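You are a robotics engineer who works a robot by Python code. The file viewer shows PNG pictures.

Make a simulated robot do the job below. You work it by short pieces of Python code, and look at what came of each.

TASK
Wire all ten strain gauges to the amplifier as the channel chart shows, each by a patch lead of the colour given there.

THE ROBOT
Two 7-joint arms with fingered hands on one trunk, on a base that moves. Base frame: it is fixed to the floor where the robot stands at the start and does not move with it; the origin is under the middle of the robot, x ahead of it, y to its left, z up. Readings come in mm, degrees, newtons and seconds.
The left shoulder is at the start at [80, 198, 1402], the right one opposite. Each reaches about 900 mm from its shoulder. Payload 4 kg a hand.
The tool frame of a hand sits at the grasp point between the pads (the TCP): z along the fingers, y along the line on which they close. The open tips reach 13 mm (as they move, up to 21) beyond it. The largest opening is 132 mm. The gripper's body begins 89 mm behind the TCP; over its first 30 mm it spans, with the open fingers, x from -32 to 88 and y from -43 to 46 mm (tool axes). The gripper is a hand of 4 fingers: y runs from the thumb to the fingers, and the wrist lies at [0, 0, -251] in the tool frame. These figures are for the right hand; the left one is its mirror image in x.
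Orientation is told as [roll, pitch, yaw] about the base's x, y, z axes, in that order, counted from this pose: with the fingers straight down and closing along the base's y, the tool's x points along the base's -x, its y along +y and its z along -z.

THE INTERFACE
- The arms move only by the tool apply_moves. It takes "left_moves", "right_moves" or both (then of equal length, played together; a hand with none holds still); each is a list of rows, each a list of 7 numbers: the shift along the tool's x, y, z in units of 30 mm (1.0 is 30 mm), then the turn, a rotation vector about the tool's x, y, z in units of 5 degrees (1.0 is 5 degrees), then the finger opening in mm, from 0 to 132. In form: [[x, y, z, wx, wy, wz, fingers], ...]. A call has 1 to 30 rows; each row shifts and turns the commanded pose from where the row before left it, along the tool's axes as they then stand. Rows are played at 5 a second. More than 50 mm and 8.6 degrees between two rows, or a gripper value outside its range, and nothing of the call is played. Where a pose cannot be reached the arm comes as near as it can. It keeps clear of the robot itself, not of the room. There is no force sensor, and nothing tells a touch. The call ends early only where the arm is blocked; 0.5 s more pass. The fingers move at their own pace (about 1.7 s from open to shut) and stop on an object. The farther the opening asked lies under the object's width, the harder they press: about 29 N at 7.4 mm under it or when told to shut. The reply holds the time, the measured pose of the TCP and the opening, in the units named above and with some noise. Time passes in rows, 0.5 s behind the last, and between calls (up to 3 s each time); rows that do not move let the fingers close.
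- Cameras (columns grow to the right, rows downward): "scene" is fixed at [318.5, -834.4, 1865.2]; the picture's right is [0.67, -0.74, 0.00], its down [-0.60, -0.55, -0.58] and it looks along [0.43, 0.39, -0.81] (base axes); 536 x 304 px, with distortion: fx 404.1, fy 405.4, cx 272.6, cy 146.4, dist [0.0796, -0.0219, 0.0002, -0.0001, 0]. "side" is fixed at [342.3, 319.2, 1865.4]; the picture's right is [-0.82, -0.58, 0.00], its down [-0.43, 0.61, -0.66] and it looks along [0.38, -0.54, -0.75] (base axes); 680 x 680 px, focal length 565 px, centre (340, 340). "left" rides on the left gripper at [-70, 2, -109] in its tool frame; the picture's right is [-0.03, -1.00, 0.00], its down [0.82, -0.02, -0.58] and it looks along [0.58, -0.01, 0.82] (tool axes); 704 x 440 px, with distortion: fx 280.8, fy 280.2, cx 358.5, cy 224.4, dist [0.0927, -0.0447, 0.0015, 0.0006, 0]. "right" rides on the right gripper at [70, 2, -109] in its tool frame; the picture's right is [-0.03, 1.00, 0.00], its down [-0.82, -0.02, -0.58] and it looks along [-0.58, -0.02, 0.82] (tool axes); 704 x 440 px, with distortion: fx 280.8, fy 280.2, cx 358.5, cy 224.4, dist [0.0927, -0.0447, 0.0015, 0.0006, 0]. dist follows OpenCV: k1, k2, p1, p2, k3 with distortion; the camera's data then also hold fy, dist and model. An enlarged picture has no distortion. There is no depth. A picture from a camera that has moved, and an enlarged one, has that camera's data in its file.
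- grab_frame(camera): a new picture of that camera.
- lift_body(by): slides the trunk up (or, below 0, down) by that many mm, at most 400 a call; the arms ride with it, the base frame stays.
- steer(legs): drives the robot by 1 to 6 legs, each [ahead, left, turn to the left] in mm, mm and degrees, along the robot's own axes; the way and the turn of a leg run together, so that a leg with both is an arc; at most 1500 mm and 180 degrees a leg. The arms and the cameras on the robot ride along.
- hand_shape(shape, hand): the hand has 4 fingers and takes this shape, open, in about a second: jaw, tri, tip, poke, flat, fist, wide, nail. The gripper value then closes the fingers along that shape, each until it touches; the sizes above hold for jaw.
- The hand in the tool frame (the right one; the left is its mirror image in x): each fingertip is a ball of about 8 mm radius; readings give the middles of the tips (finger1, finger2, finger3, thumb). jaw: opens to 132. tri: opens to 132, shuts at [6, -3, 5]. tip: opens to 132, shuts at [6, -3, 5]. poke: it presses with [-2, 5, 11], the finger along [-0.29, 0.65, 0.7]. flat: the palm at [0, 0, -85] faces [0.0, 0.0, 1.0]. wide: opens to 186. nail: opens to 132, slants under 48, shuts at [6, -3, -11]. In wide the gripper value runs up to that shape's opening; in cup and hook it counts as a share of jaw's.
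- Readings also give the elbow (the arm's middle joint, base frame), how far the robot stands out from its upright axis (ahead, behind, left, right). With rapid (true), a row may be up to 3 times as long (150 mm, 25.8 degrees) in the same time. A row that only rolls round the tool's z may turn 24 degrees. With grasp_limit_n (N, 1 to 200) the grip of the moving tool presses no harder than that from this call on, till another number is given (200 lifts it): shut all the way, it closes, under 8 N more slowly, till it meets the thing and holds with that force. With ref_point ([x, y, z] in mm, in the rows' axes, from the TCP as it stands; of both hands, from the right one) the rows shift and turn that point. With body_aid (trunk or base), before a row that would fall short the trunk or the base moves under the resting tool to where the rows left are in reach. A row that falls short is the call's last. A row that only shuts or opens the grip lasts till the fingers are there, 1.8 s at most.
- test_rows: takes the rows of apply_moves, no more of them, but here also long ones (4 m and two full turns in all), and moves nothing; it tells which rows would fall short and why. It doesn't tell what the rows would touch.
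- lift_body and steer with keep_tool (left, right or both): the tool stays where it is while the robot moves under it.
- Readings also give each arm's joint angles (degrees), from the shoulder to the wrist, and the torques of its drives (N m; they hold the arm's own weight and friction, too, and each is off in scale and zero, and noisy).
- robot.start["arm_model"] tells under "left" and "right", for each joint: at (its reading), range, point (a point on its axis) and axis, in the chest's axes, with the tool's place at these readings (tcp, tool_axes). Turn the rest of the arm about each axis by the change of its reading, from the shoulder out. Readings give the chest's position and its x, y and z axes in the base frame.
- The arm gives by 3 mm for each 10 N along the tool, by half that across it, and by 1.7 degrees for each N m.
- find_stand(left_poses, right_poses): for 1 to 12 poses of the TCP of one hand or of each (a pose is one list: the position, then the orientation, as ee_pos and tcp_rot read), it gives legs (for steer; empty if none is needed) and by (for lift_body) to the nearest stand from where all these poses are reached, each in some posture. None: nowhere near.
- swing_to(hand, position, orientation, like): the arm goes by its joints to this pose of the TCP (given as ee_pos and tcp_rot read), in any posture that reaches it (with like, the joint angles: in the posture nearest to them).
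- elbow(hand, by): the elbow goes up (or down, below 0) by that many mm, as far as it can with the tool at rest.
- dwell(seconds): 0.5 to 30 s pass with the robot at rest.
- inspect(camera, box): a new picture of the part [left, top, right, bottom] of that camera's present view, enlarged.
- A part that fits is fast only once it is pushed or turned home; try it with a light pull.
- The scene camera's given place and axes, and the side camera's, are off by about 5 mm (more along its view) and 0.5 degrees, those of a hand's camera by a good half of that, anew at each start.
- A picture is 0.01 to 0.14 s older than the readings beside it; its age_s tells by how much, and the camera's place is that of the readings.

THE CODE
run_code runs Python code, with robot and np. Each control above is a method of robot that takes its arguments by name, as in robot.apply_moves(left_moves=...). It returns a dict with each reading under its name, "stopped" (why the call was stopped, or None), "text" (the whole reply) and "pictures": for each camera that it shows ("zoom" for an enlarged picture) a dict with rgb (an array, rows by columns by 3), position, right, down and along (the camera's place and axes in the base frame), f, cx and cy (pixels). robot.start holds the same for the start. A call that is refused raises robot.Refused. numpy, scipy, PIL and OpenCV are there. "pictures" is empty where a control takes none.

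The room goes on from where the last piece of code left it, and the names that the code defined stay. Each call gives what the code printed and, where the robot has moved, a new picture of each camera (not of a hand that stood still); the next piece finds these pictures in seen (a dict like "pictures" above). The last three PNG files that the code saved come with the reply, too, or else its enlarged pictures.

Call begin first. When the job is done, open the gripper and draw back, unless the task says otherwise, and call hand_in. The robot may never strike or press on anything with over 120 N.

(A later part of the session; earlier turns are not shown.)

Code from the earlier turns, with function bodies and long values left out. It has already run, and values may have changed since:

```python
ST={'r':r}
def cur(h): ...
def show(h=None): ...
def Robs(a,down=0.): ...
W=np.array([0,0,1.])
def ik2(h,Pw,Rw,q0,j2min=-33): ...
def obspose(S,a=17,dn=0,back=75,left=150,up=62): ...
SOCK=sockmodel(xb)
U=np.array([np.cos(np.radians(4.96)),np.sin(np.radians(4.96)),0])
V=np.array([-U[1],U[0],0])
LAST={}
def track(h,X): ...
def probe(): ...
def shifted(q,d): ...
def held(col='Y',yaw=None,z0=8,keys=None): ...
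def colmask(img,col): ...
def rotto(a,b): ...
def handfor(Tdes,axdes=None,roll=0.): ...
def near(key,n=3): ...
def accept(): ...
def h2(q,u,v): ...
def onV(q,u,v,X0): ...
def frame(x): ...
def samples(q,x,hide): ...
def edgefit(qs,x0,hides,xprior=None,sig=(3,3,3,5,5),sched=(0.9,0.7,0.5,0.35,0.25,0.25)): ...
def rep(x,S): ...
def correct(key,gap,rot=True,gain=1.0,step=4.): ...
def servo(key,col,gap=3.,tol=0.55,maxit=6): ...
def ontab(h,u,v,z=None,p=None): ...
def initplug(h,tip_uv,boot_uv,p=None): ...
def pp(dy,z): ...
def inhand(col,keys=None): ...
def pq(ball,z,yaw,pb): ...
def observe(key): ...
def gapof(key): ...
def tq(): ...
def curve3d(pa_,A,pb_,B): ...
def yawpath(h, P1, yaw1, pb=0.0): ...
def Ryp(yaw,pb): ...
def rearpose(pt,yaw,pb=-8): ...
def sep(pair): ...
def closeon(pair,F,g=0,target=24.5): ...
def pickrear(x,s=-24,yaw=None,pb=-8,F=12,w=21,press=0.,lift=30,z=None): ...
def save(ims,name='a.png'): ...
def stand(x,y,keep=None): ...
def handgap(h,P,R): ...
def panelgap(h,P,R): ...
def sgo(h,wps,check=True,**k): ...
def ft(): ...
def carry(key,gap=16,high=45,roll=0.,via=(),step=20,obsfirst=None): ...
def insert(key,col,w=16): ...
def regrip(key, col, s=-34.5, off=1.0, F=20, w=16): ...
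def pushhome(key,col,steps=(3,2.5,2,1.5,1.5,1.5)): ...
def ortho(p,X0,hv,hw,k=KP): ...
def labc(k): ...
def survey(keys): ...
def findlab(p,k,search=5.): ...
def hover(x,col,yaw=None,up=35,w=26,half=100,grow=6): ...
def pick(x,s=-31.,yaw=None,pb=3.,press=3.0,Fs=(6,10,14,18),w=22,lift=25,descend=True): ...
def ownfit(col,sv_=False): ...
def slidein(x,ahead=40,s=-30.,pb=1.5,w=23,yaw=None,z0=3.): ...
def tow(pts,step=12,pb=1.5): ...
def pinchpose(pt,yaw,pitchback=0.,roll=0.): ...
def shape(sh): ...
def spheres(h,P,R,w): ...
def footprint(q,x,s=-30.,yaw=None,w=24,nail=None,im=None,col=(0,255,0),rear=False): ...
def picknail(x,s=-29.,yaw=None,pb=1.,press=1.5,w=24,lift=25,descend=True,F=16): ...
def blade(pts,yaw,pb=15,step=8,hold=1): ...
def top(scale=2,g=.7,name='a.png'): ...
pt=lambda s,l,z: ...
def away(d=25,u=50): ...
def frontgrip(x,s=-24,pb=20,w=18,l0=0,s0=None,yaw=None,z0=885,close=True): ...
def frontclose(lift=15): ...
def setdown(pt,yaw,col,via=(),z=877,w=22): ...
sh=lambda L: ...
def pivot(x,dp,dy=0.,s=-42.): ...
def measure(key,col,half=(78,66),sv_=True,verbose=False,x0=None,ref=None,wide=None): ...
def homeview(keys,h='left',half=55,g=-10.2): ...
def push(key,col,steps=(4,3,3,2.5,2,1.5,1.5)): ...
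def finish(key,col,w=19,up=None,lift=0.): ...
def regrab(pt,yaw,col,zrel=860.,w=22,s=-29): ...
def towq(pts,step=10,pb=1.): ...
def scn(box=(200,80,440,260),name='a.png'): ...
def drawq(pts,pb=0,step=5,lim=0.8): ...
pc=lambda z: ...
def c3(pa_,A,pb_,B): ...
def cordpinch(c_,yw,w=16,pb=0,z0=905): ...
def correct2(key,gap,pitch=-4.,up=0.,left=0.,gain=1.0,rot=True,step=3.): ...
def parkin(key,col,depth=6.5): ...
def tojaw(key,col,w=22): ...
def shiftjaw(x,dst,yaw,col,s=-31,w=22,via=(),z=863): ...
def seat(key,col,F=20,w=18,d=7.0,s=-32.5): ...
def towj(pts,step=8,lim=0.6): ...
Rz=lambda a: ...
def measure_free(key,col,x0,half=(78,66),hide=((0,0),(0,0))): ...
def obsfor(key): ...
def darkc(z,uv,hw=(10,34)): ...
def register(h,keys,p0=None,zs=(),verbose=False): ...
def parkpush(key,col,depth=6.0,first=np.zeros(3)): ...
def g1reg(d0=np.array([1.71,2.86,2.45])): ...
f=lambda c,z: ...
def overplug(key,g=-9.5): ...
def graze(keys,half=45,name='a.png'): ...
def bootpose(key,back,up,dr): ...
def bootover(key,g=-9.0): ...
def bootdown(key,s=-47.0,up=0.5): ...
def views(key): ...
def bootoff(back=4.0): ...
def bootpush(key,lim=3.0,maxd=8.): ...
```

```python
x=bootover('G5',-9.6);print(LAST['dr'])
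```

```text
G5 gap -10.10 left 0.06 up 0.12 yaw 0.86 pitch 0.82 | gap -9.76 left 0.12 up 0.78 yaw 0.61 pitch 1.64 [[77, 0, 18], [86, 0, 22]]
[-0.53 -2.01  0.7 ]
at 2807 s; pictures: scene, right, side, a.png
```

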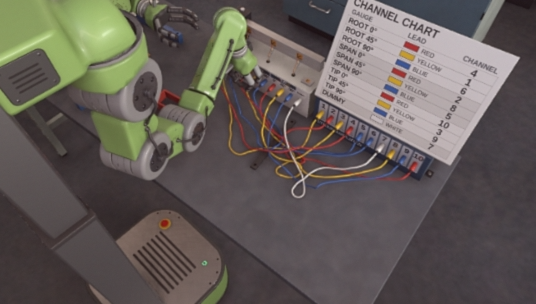

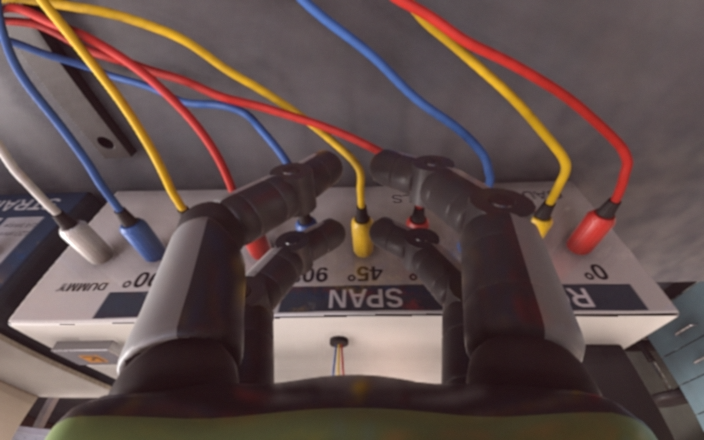

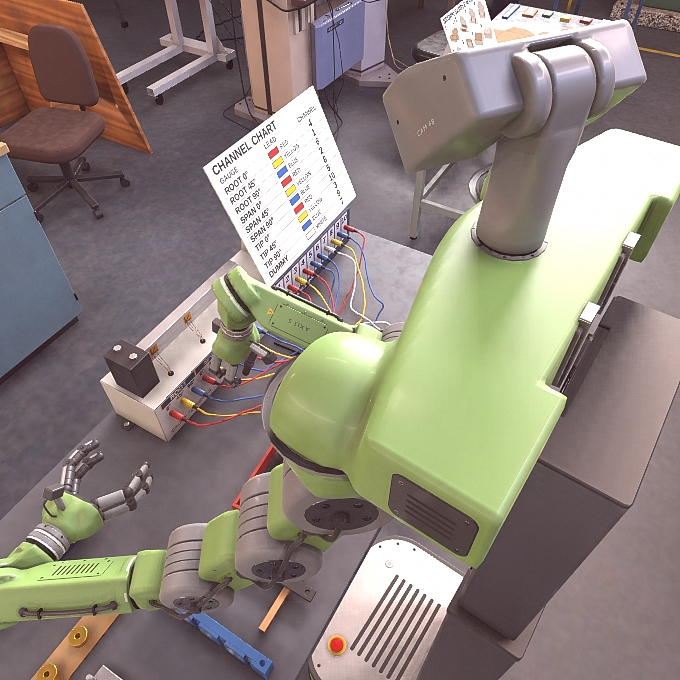

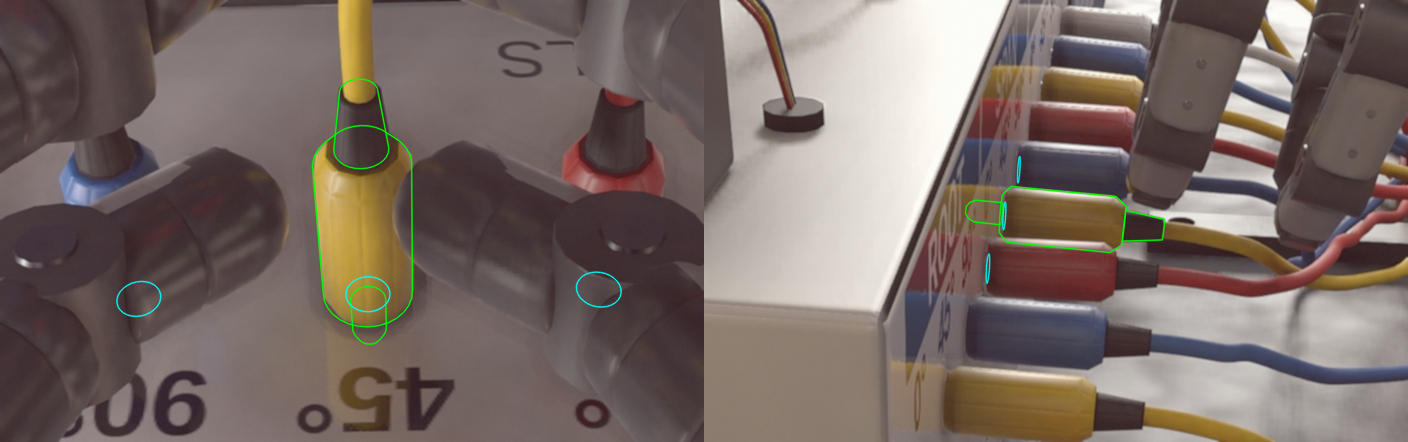

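```python
bootpush('G5')
away(40,45);graze(['G3','G8'],half=48)
```

```text
down [-0.03, -0.11]
   front sep 18.2 z 5.3 rear sep 10.0 z 6.3 tcp z 917.7 j3 11.12 j4 5.81 [-0.13, -0.38]
    3.5 [-0.54, -1.9] 18.5
    5.0 [-0.7, -2.73] 18.5
    6.5 [-1.2, -3.67] 18.5
  unload [-0.7, -1.49]
at 2820 s; pictures: scene, right, side, b.png, c.png, a.png
```

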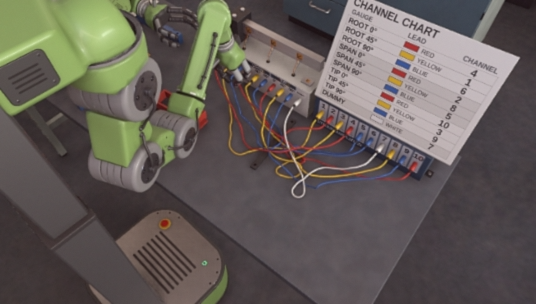

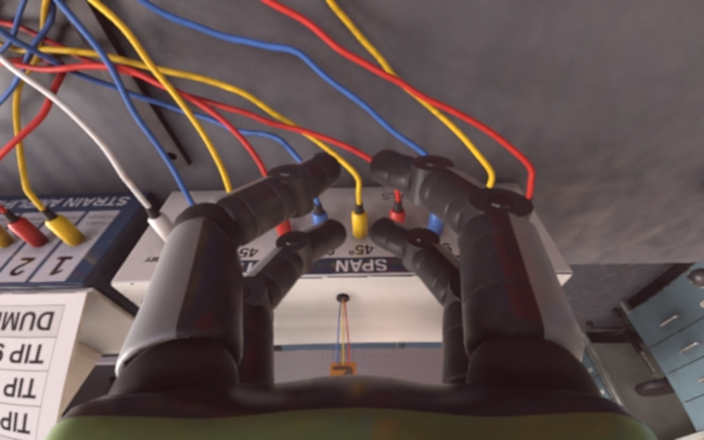

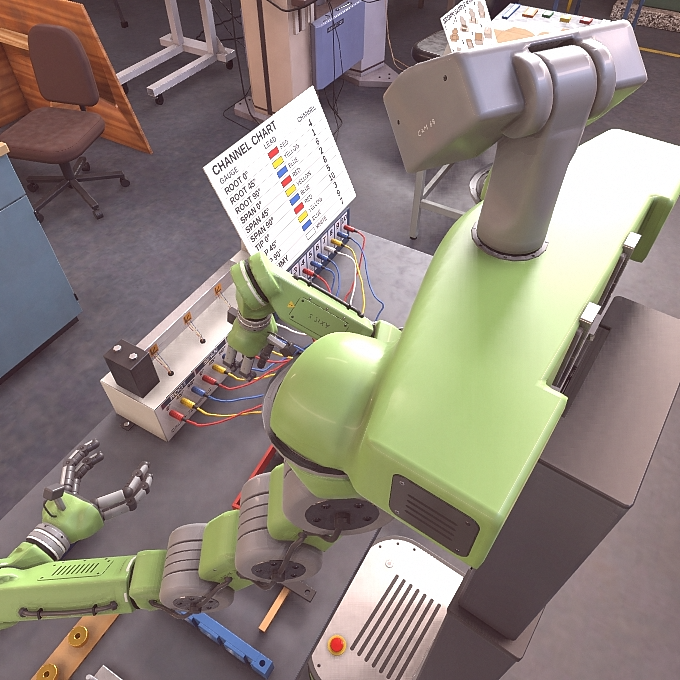

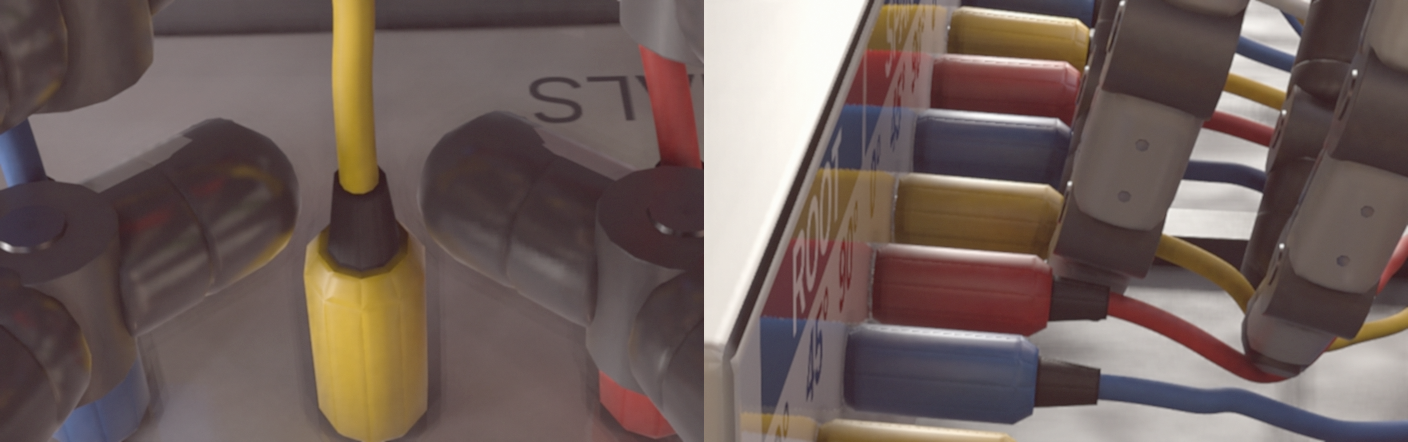

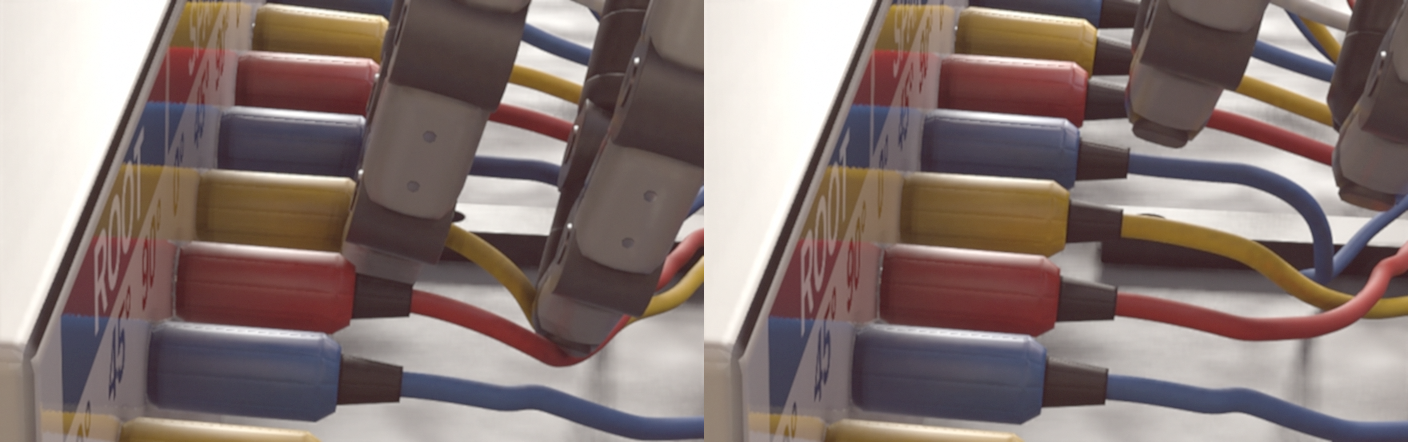

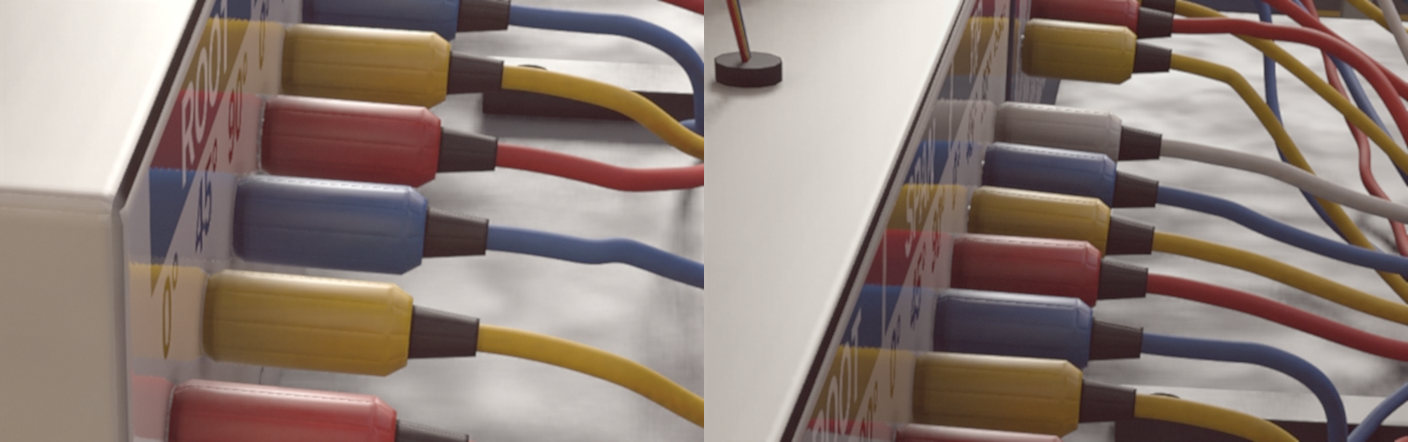

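```python
PB=-5
x=bootover('G4',-9.7);print(LAST['dr'])
LAST['x']=np.array([*(SOCK['G4']+9.6*U+0.4*W),np.clip(x[3],4,7.5),2.2])
bootpush('G4',lim=2.8)
away(30,45);graze(['G3','G8'],half=48)
```

```text
G4 gap -9.00 left 0.52 up 3.89 yaw 3.01 pitch 11.46 | gap -9.75 left 0.08 up 0.53 yaw 1.70 pitch 4.60 [[68, 0, 29], [60, 0, 12]]
[0.86 0.45 1.37]
  down [0.06, 0.05]
   front sep 18.7 z 5.4 rear sep 10.4 z 6.0 tcp z 923.0 j3 11.5 j4 5.57 [-0.12, -0.27]
    3.5 [-0.75, -1.97] 17.4
    5.0 [-1.09, -2.92] 17.4
  unload [-0.92, -1.61]
at 2834 s; pictures: scene, right, side, b.png, c.png, a.png
```

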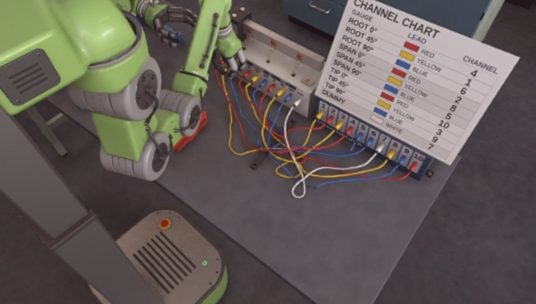

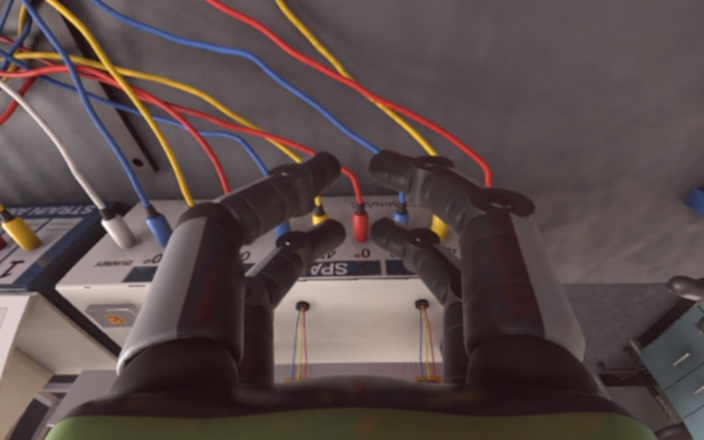

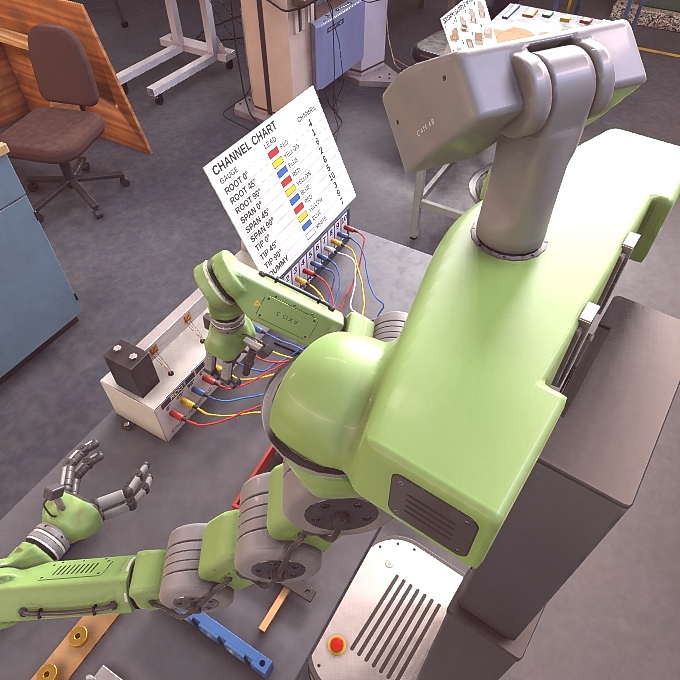

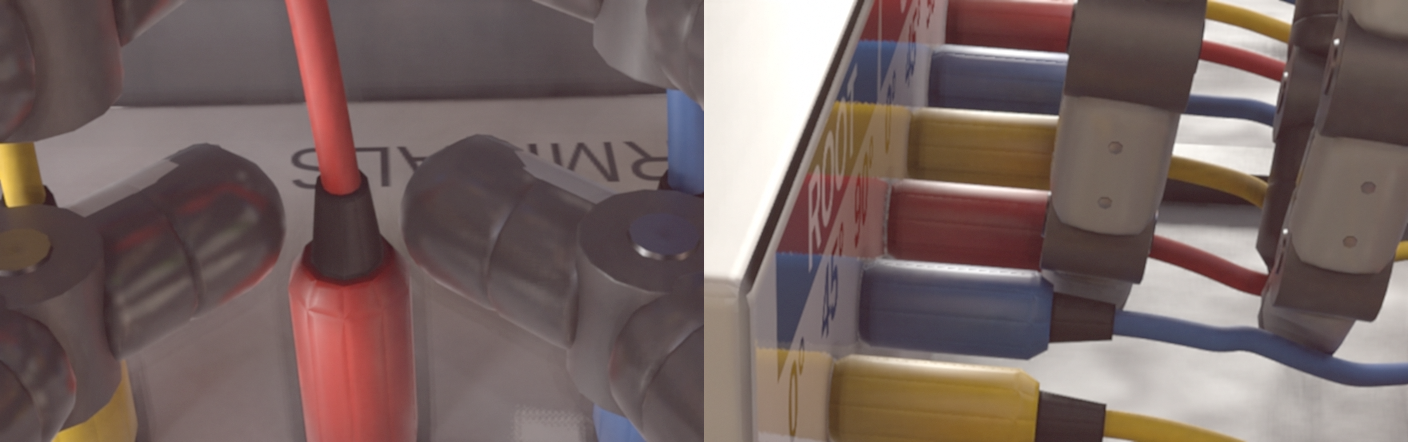

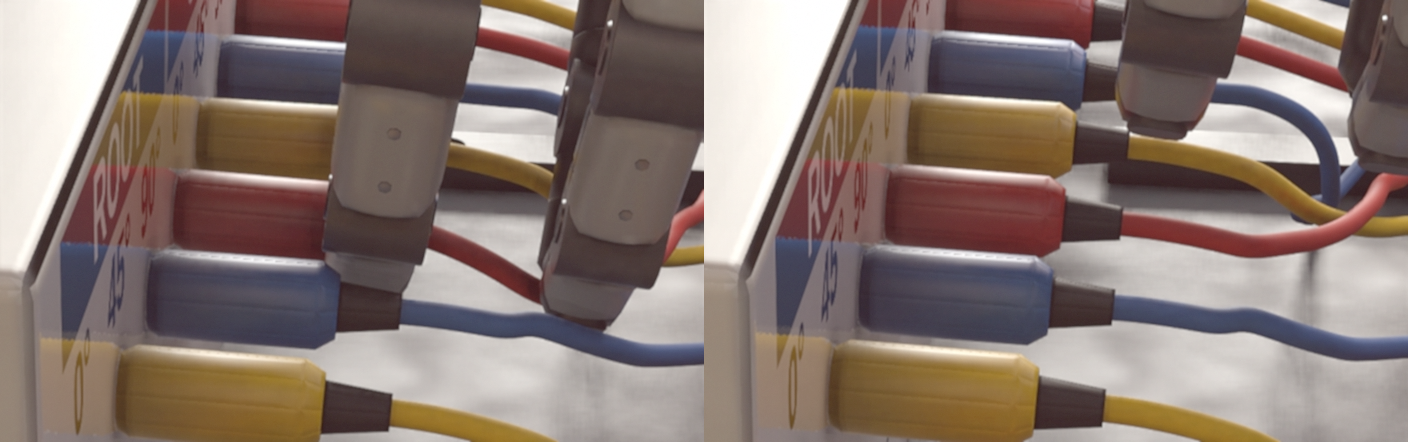

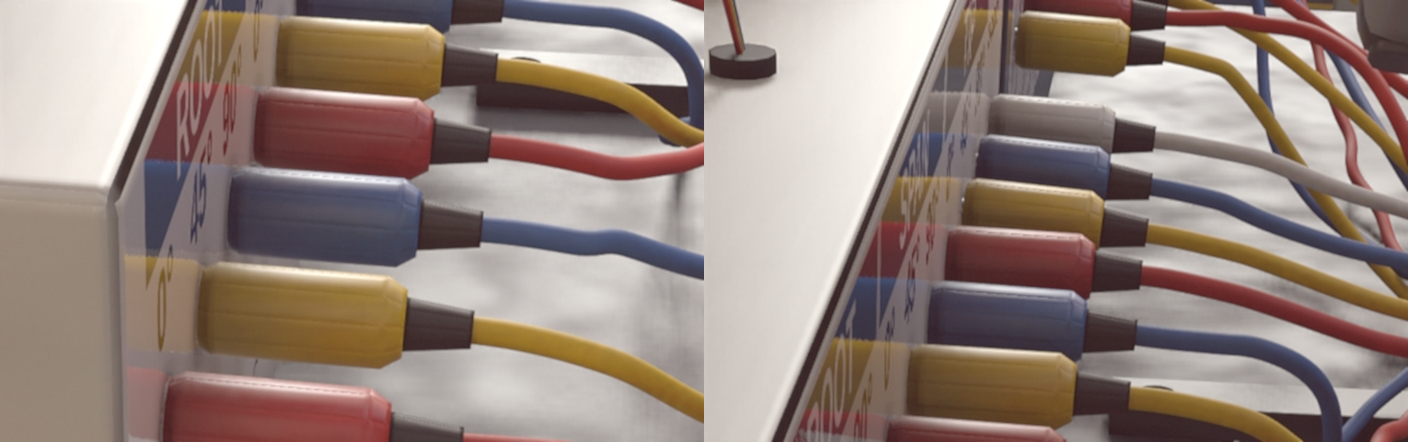

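```python
x=bootover('G8',-9.5);print(LAST['dr'])
```

```text
G8 gap -10.52 left 0.25 up -0.29 yaw -0.02 pitch 1.62 | gap -10.12 left 0.23 up -0.58 yaw -0.30 pitch 0.02 [[88, 0, 16], [40, 0, 24]]
[ 0.81 -1.84  0.49]
at 2838 s; pictures: scene, right, side, a.png
```

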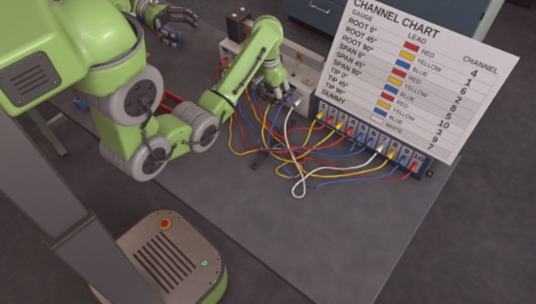

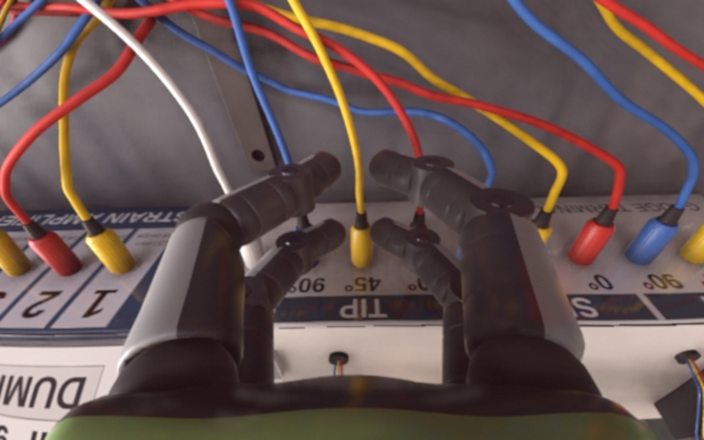

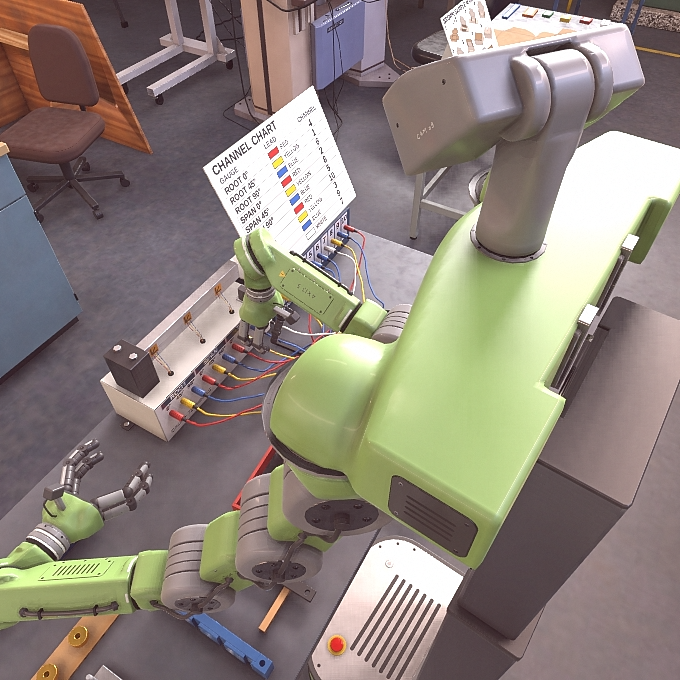

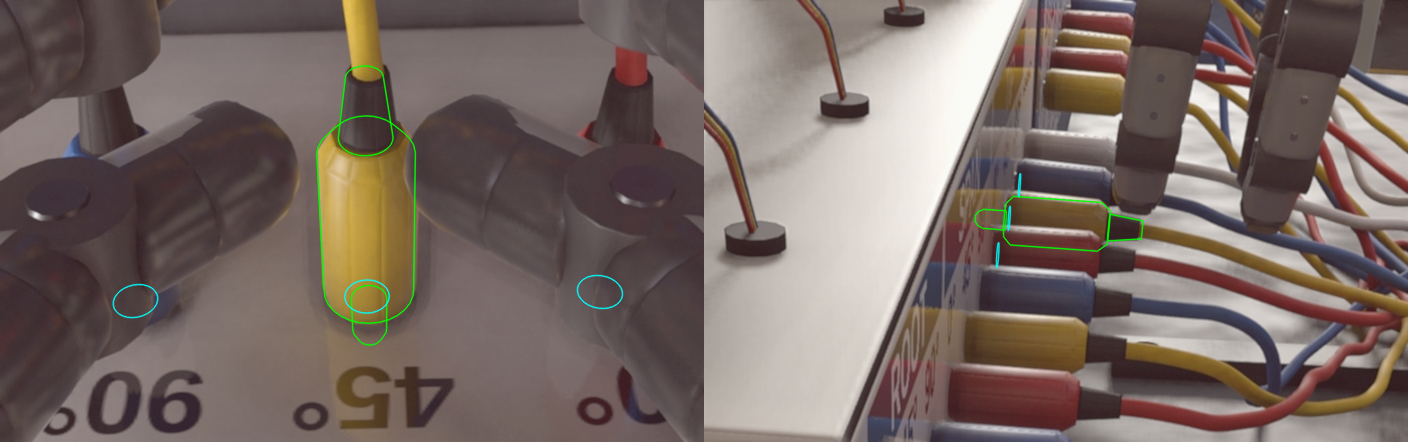

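```python
LAST['x']=np.array([*(SOCK['G8']+9.6*U+0.2*V),4.7,1.2]);bootpush('G8',lim=2.8)
x=bootover('G9',-9.5);print(LAST['dr'])
```

```text
down [0.16, -0.12]
   front sep 18.7 z 5.8 rear sep 15.8 z 6.9 tcp z 920.6 j3 10.83 j4 5.03 [0.16, -0.01]
    3.5 [-0.13, -0.94] 18.8
    5.0 [-0.15, -1.93] 18.8
    6.5 [-0.09, -2.6] 18.8
    8.0 [-0.22, -3.15] 18.8
  unload [0.0, -0.74]
G9 gap -16.69 left 0.15 up -4.89 yaw 0.22 pitch 5.81 | gap -17.46 left 0.15 up -6.17 yaw 0.36 pitch 2.27 [[75, 0, 23], [52, 0, 11]]
[-0.65 -0.22  0.87]
at 2853 s; pictures: scene, right, side, b.png, c.png, a.png
```

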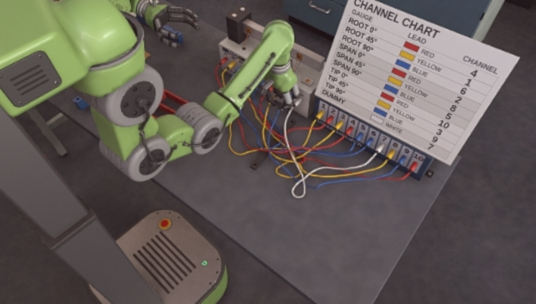

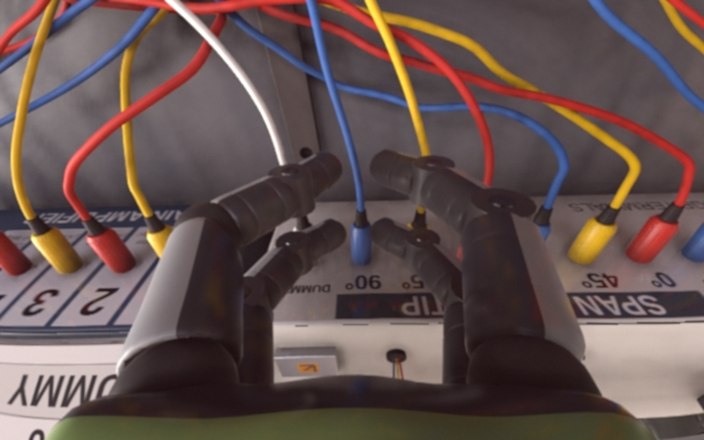

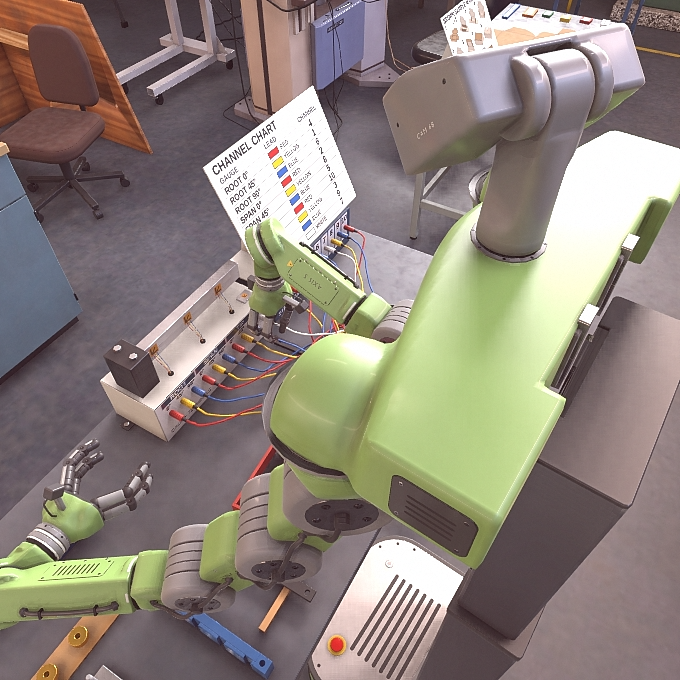

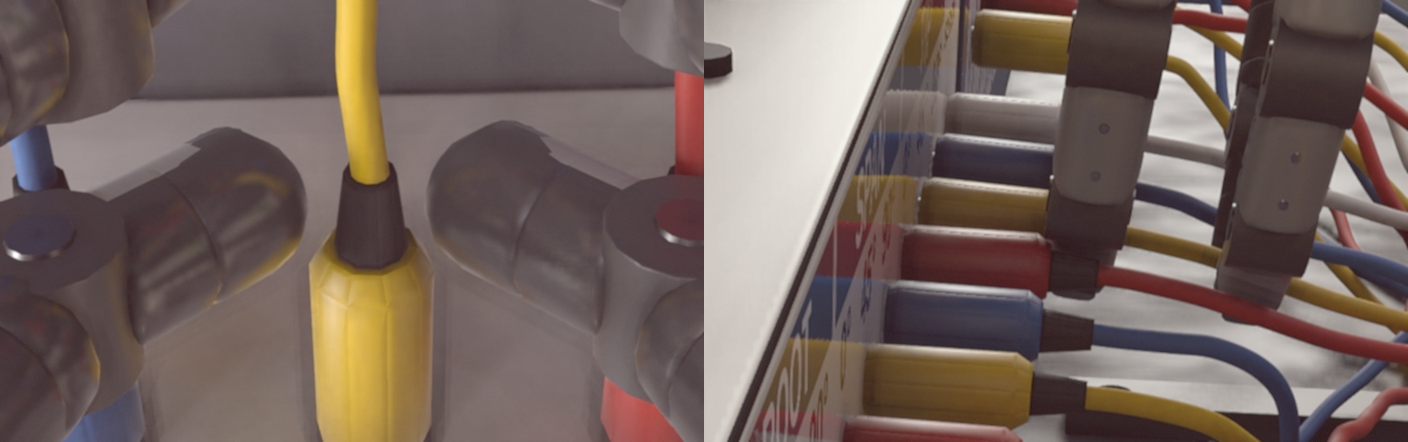

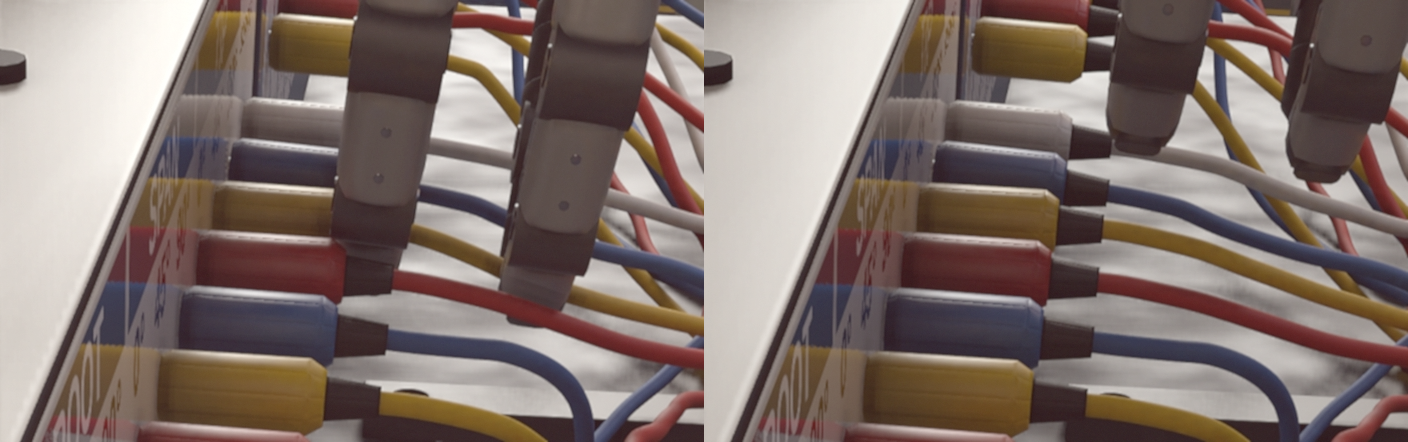

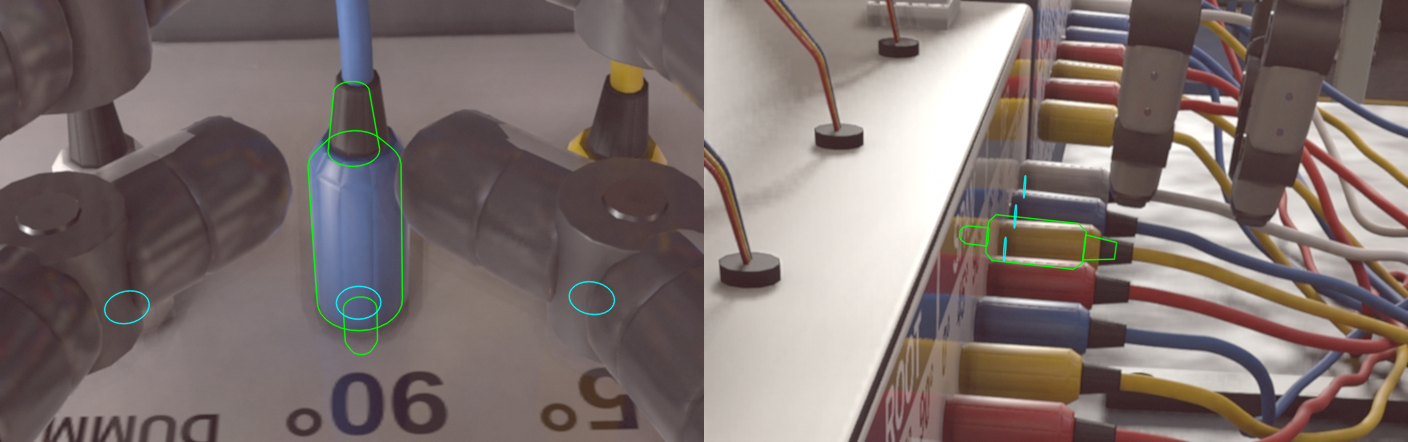

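```python
LAST['x']=np.array([*(SOCK['G9']+9.5*U+0.15*V),5.2,1.5]);LAST['dr']=np.array([0.,LAST['dr'][1],0.7]);bootpush('G9',lim=2.8)
away(40,45);graze(['G9','A3'],half=48)
```

```text
down [0.07, 0.02]
   front sep 18.0 z 4.6 rear sep 12.4 z 6.2 tcp z 920.7 j3 11.16 j4 5.23 [0.15, 0.09]
    3.5 [-0.02, -0.8] 18.0
    5.0 [0.3, -1.72] 18.0
    6.5 [0.43, -2.64] 16.6
    8.0 [0.42, -2.72] 16.6
  unload [0.21, -0.56]
at 2867 s; pictures: scene, right, side, b.png, c.png, a.png
```

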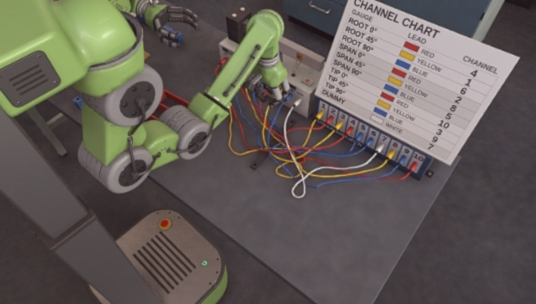

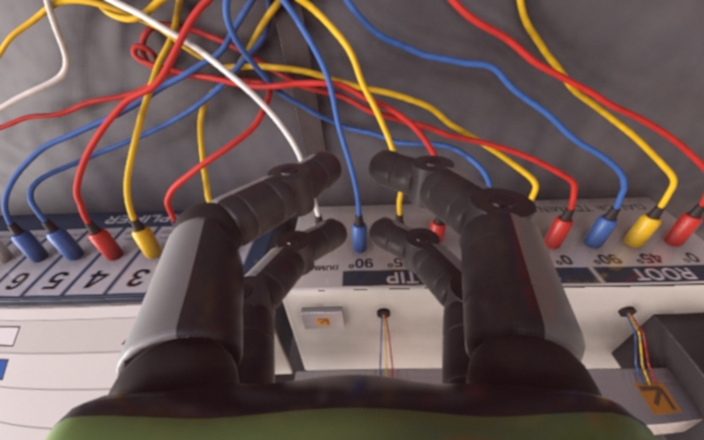

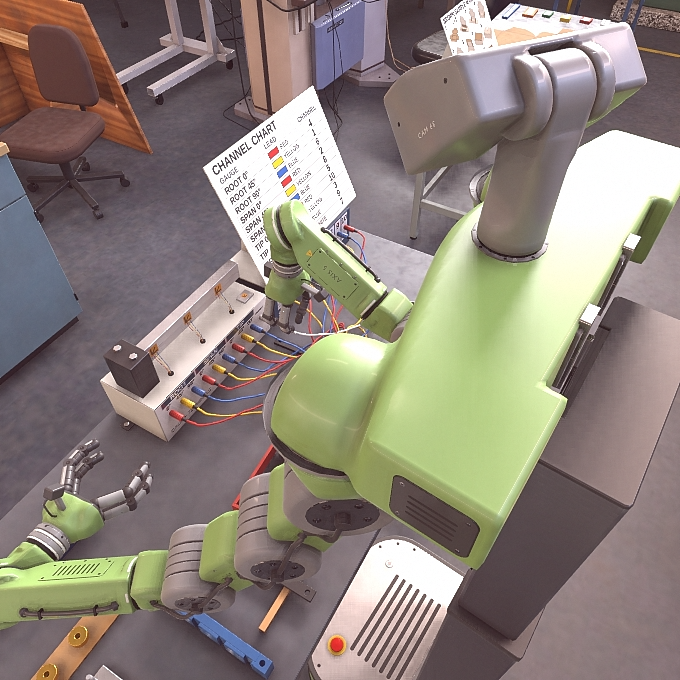

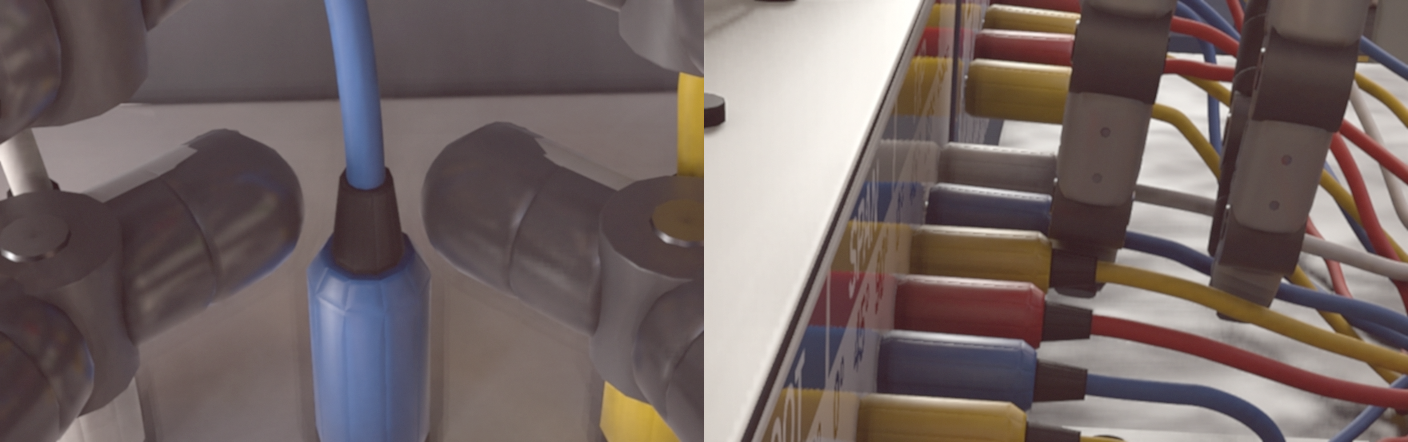

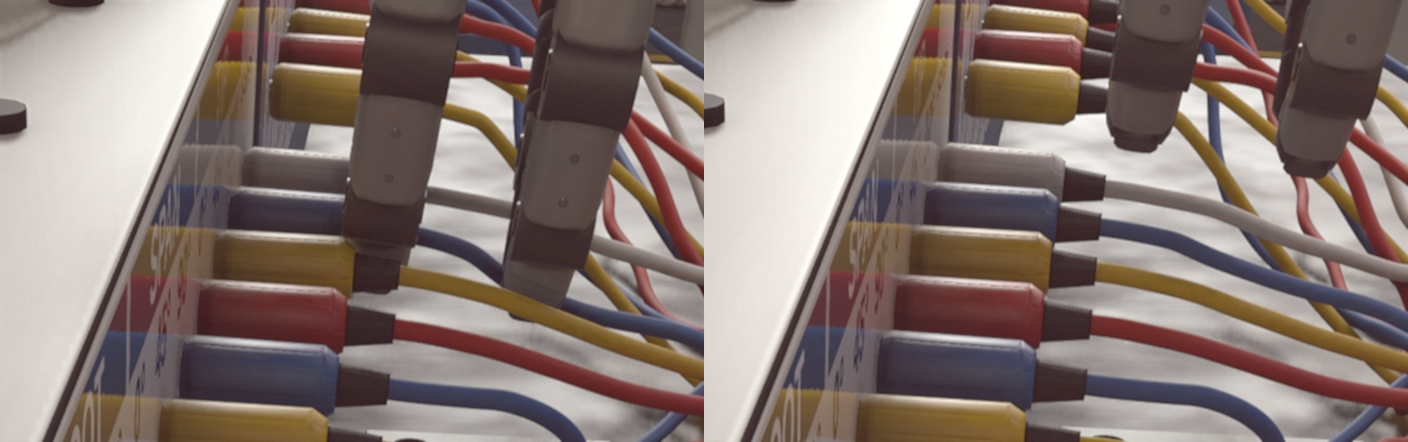

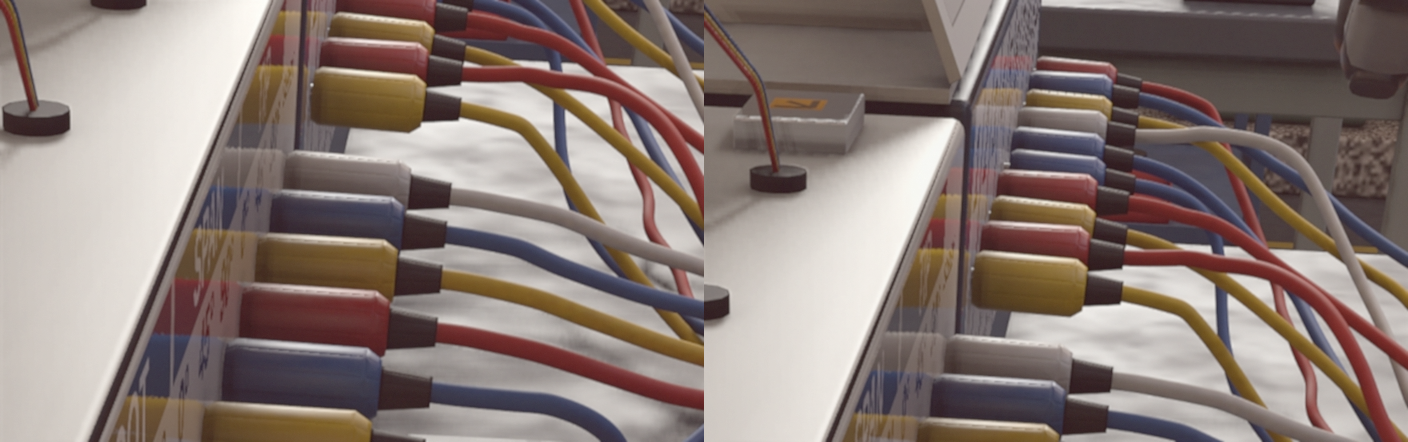

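```python
P,R=cur('left');sgo('left',[(np.array([890,150,1040.]),Robs(20,12))],g=30,step=20,hold=0)
sgo('right',[pinchpose([900,-330,995],5,0)],step=15,hold=0)
stand(447,-275)
q0=ST['r']['left_joint angles']
for o in (dict(a=4,dn=14,back=42,left=150,up=95),dict(a=8,dn=14,back=40,left=150,up=95),dict(a=4,dn=14,back=42,left=120,up=95)):
    P_,R_=obspose(SOCK['A1'],**o);qq,e=ik2('left',P_,R_,q0,j2min=-39);print(o,round(e,1),np.round(qq),panelgap('left',P_,R_).round(1))
show('left');show('right')
```

```text
base [448.0, -275.3, -0.3]
{'a': 4, 'dn': 14, 'back': 42, 'left': 150, 'up': 95} 0.0 [   9.    8.   14.   78.  118. -120.   50.] 18.8
{'a': 8, 'dn': 14, 'back': 40, 'left': 150, 'up': 95} 0.0 [   9.    5.   15.   81.  114. -115.   49.] 21.9
{'a': 4, 'dn': 14, 'back': 42, 'left': 120, 'up': 95} 0.0 [   5.    8.   14.   78.  114. -114.   48.] 18.8
left [915.3, -13.9, 1041.4] [0.9, -77.8, -70.8] w 27.8 q [44.4, 4.3, 20.7, 79.2, 151.1, -157.1, 77.7] el [612.9, 1.9, 1055.8]
base [448.0, -275.3, -0.3] chest [449.5, -274.7, 1360.5] t 2872.1
right [908.0, -498.0, 999.6] [0.3, -0.1, 5.0] w 13.1 q [3.9, -26.5, 84.8, 57.3, 114.0, 155.1, 14.9] el [613.5, -480.2, 1152.2]
base [448.0, -275.3, -0.3] chest [449.5, -274.7, 1360.5] t 2872.1
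at 2872 s; pictures: scene, right, left, side
```

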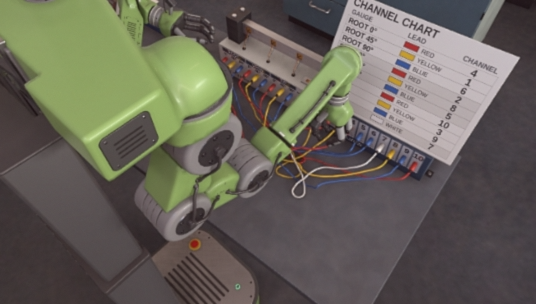

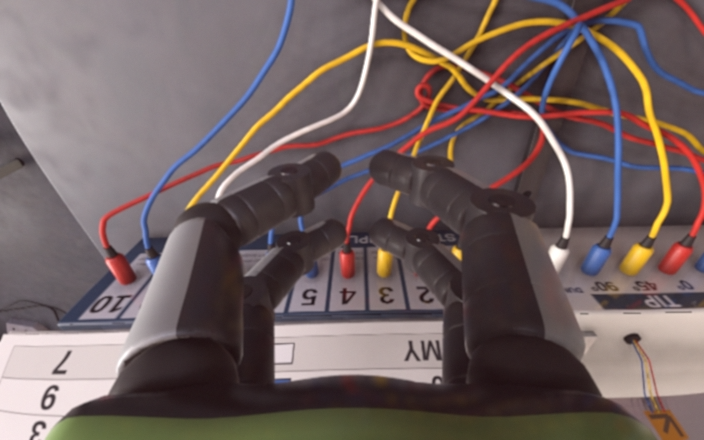

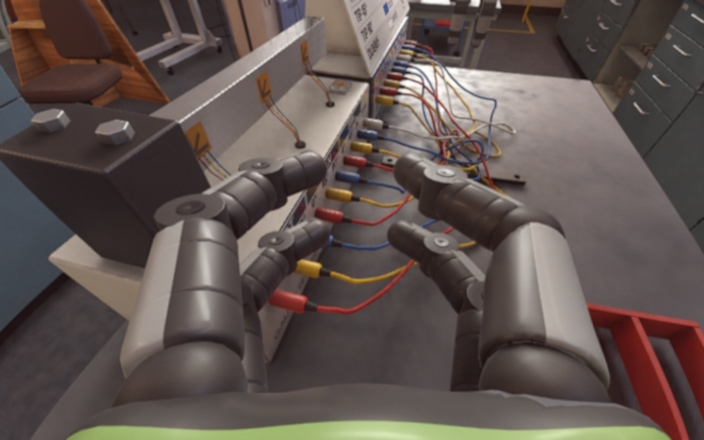

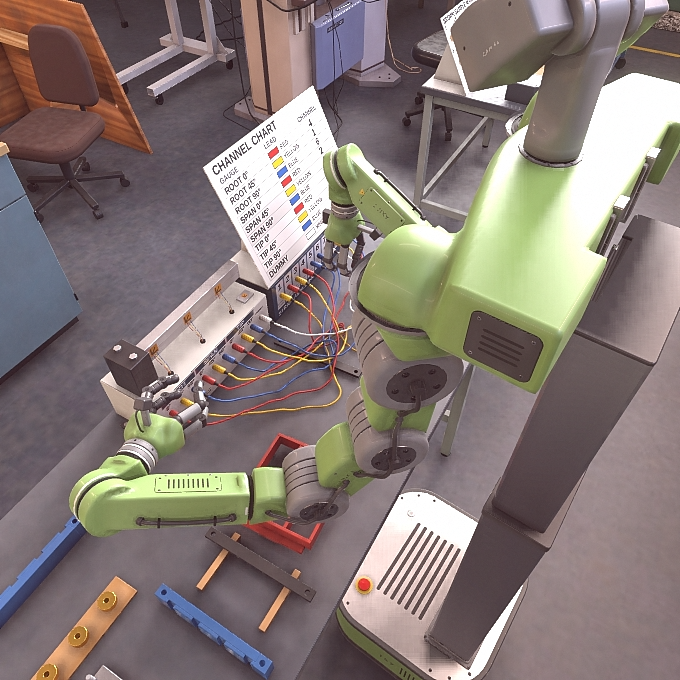

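```python
P_,R_=obspose(SOCK['A1'],a=5,dn=17,back=42,left=170,up=90)
sgo('left',[(P_-30*U+20*W+80*V,R_),(P_,R_)],g=36,step=15,hold=3);show('left');print(panelgap('left',*cur('left')))
graze(['A2','A5'],half=45);graze(['A7','A9'],half=45,name='b.png')
```

```text
left [965.7, -233.5, 1005.7] [-0.4, -73.0, -84.6] w 33.2 q [11.5, 6.8, 15.6, 79.7, 117.7, -123.7, 52.9] el [643.9, -53.4, 1052.5]
base [448.0, -275.1, -0.3] chest [450.2, -274.8, 1360.2] t 2876.7
15.008318240600879
at 2877 s; pictures: scene, left, side, a.png, b.png
```

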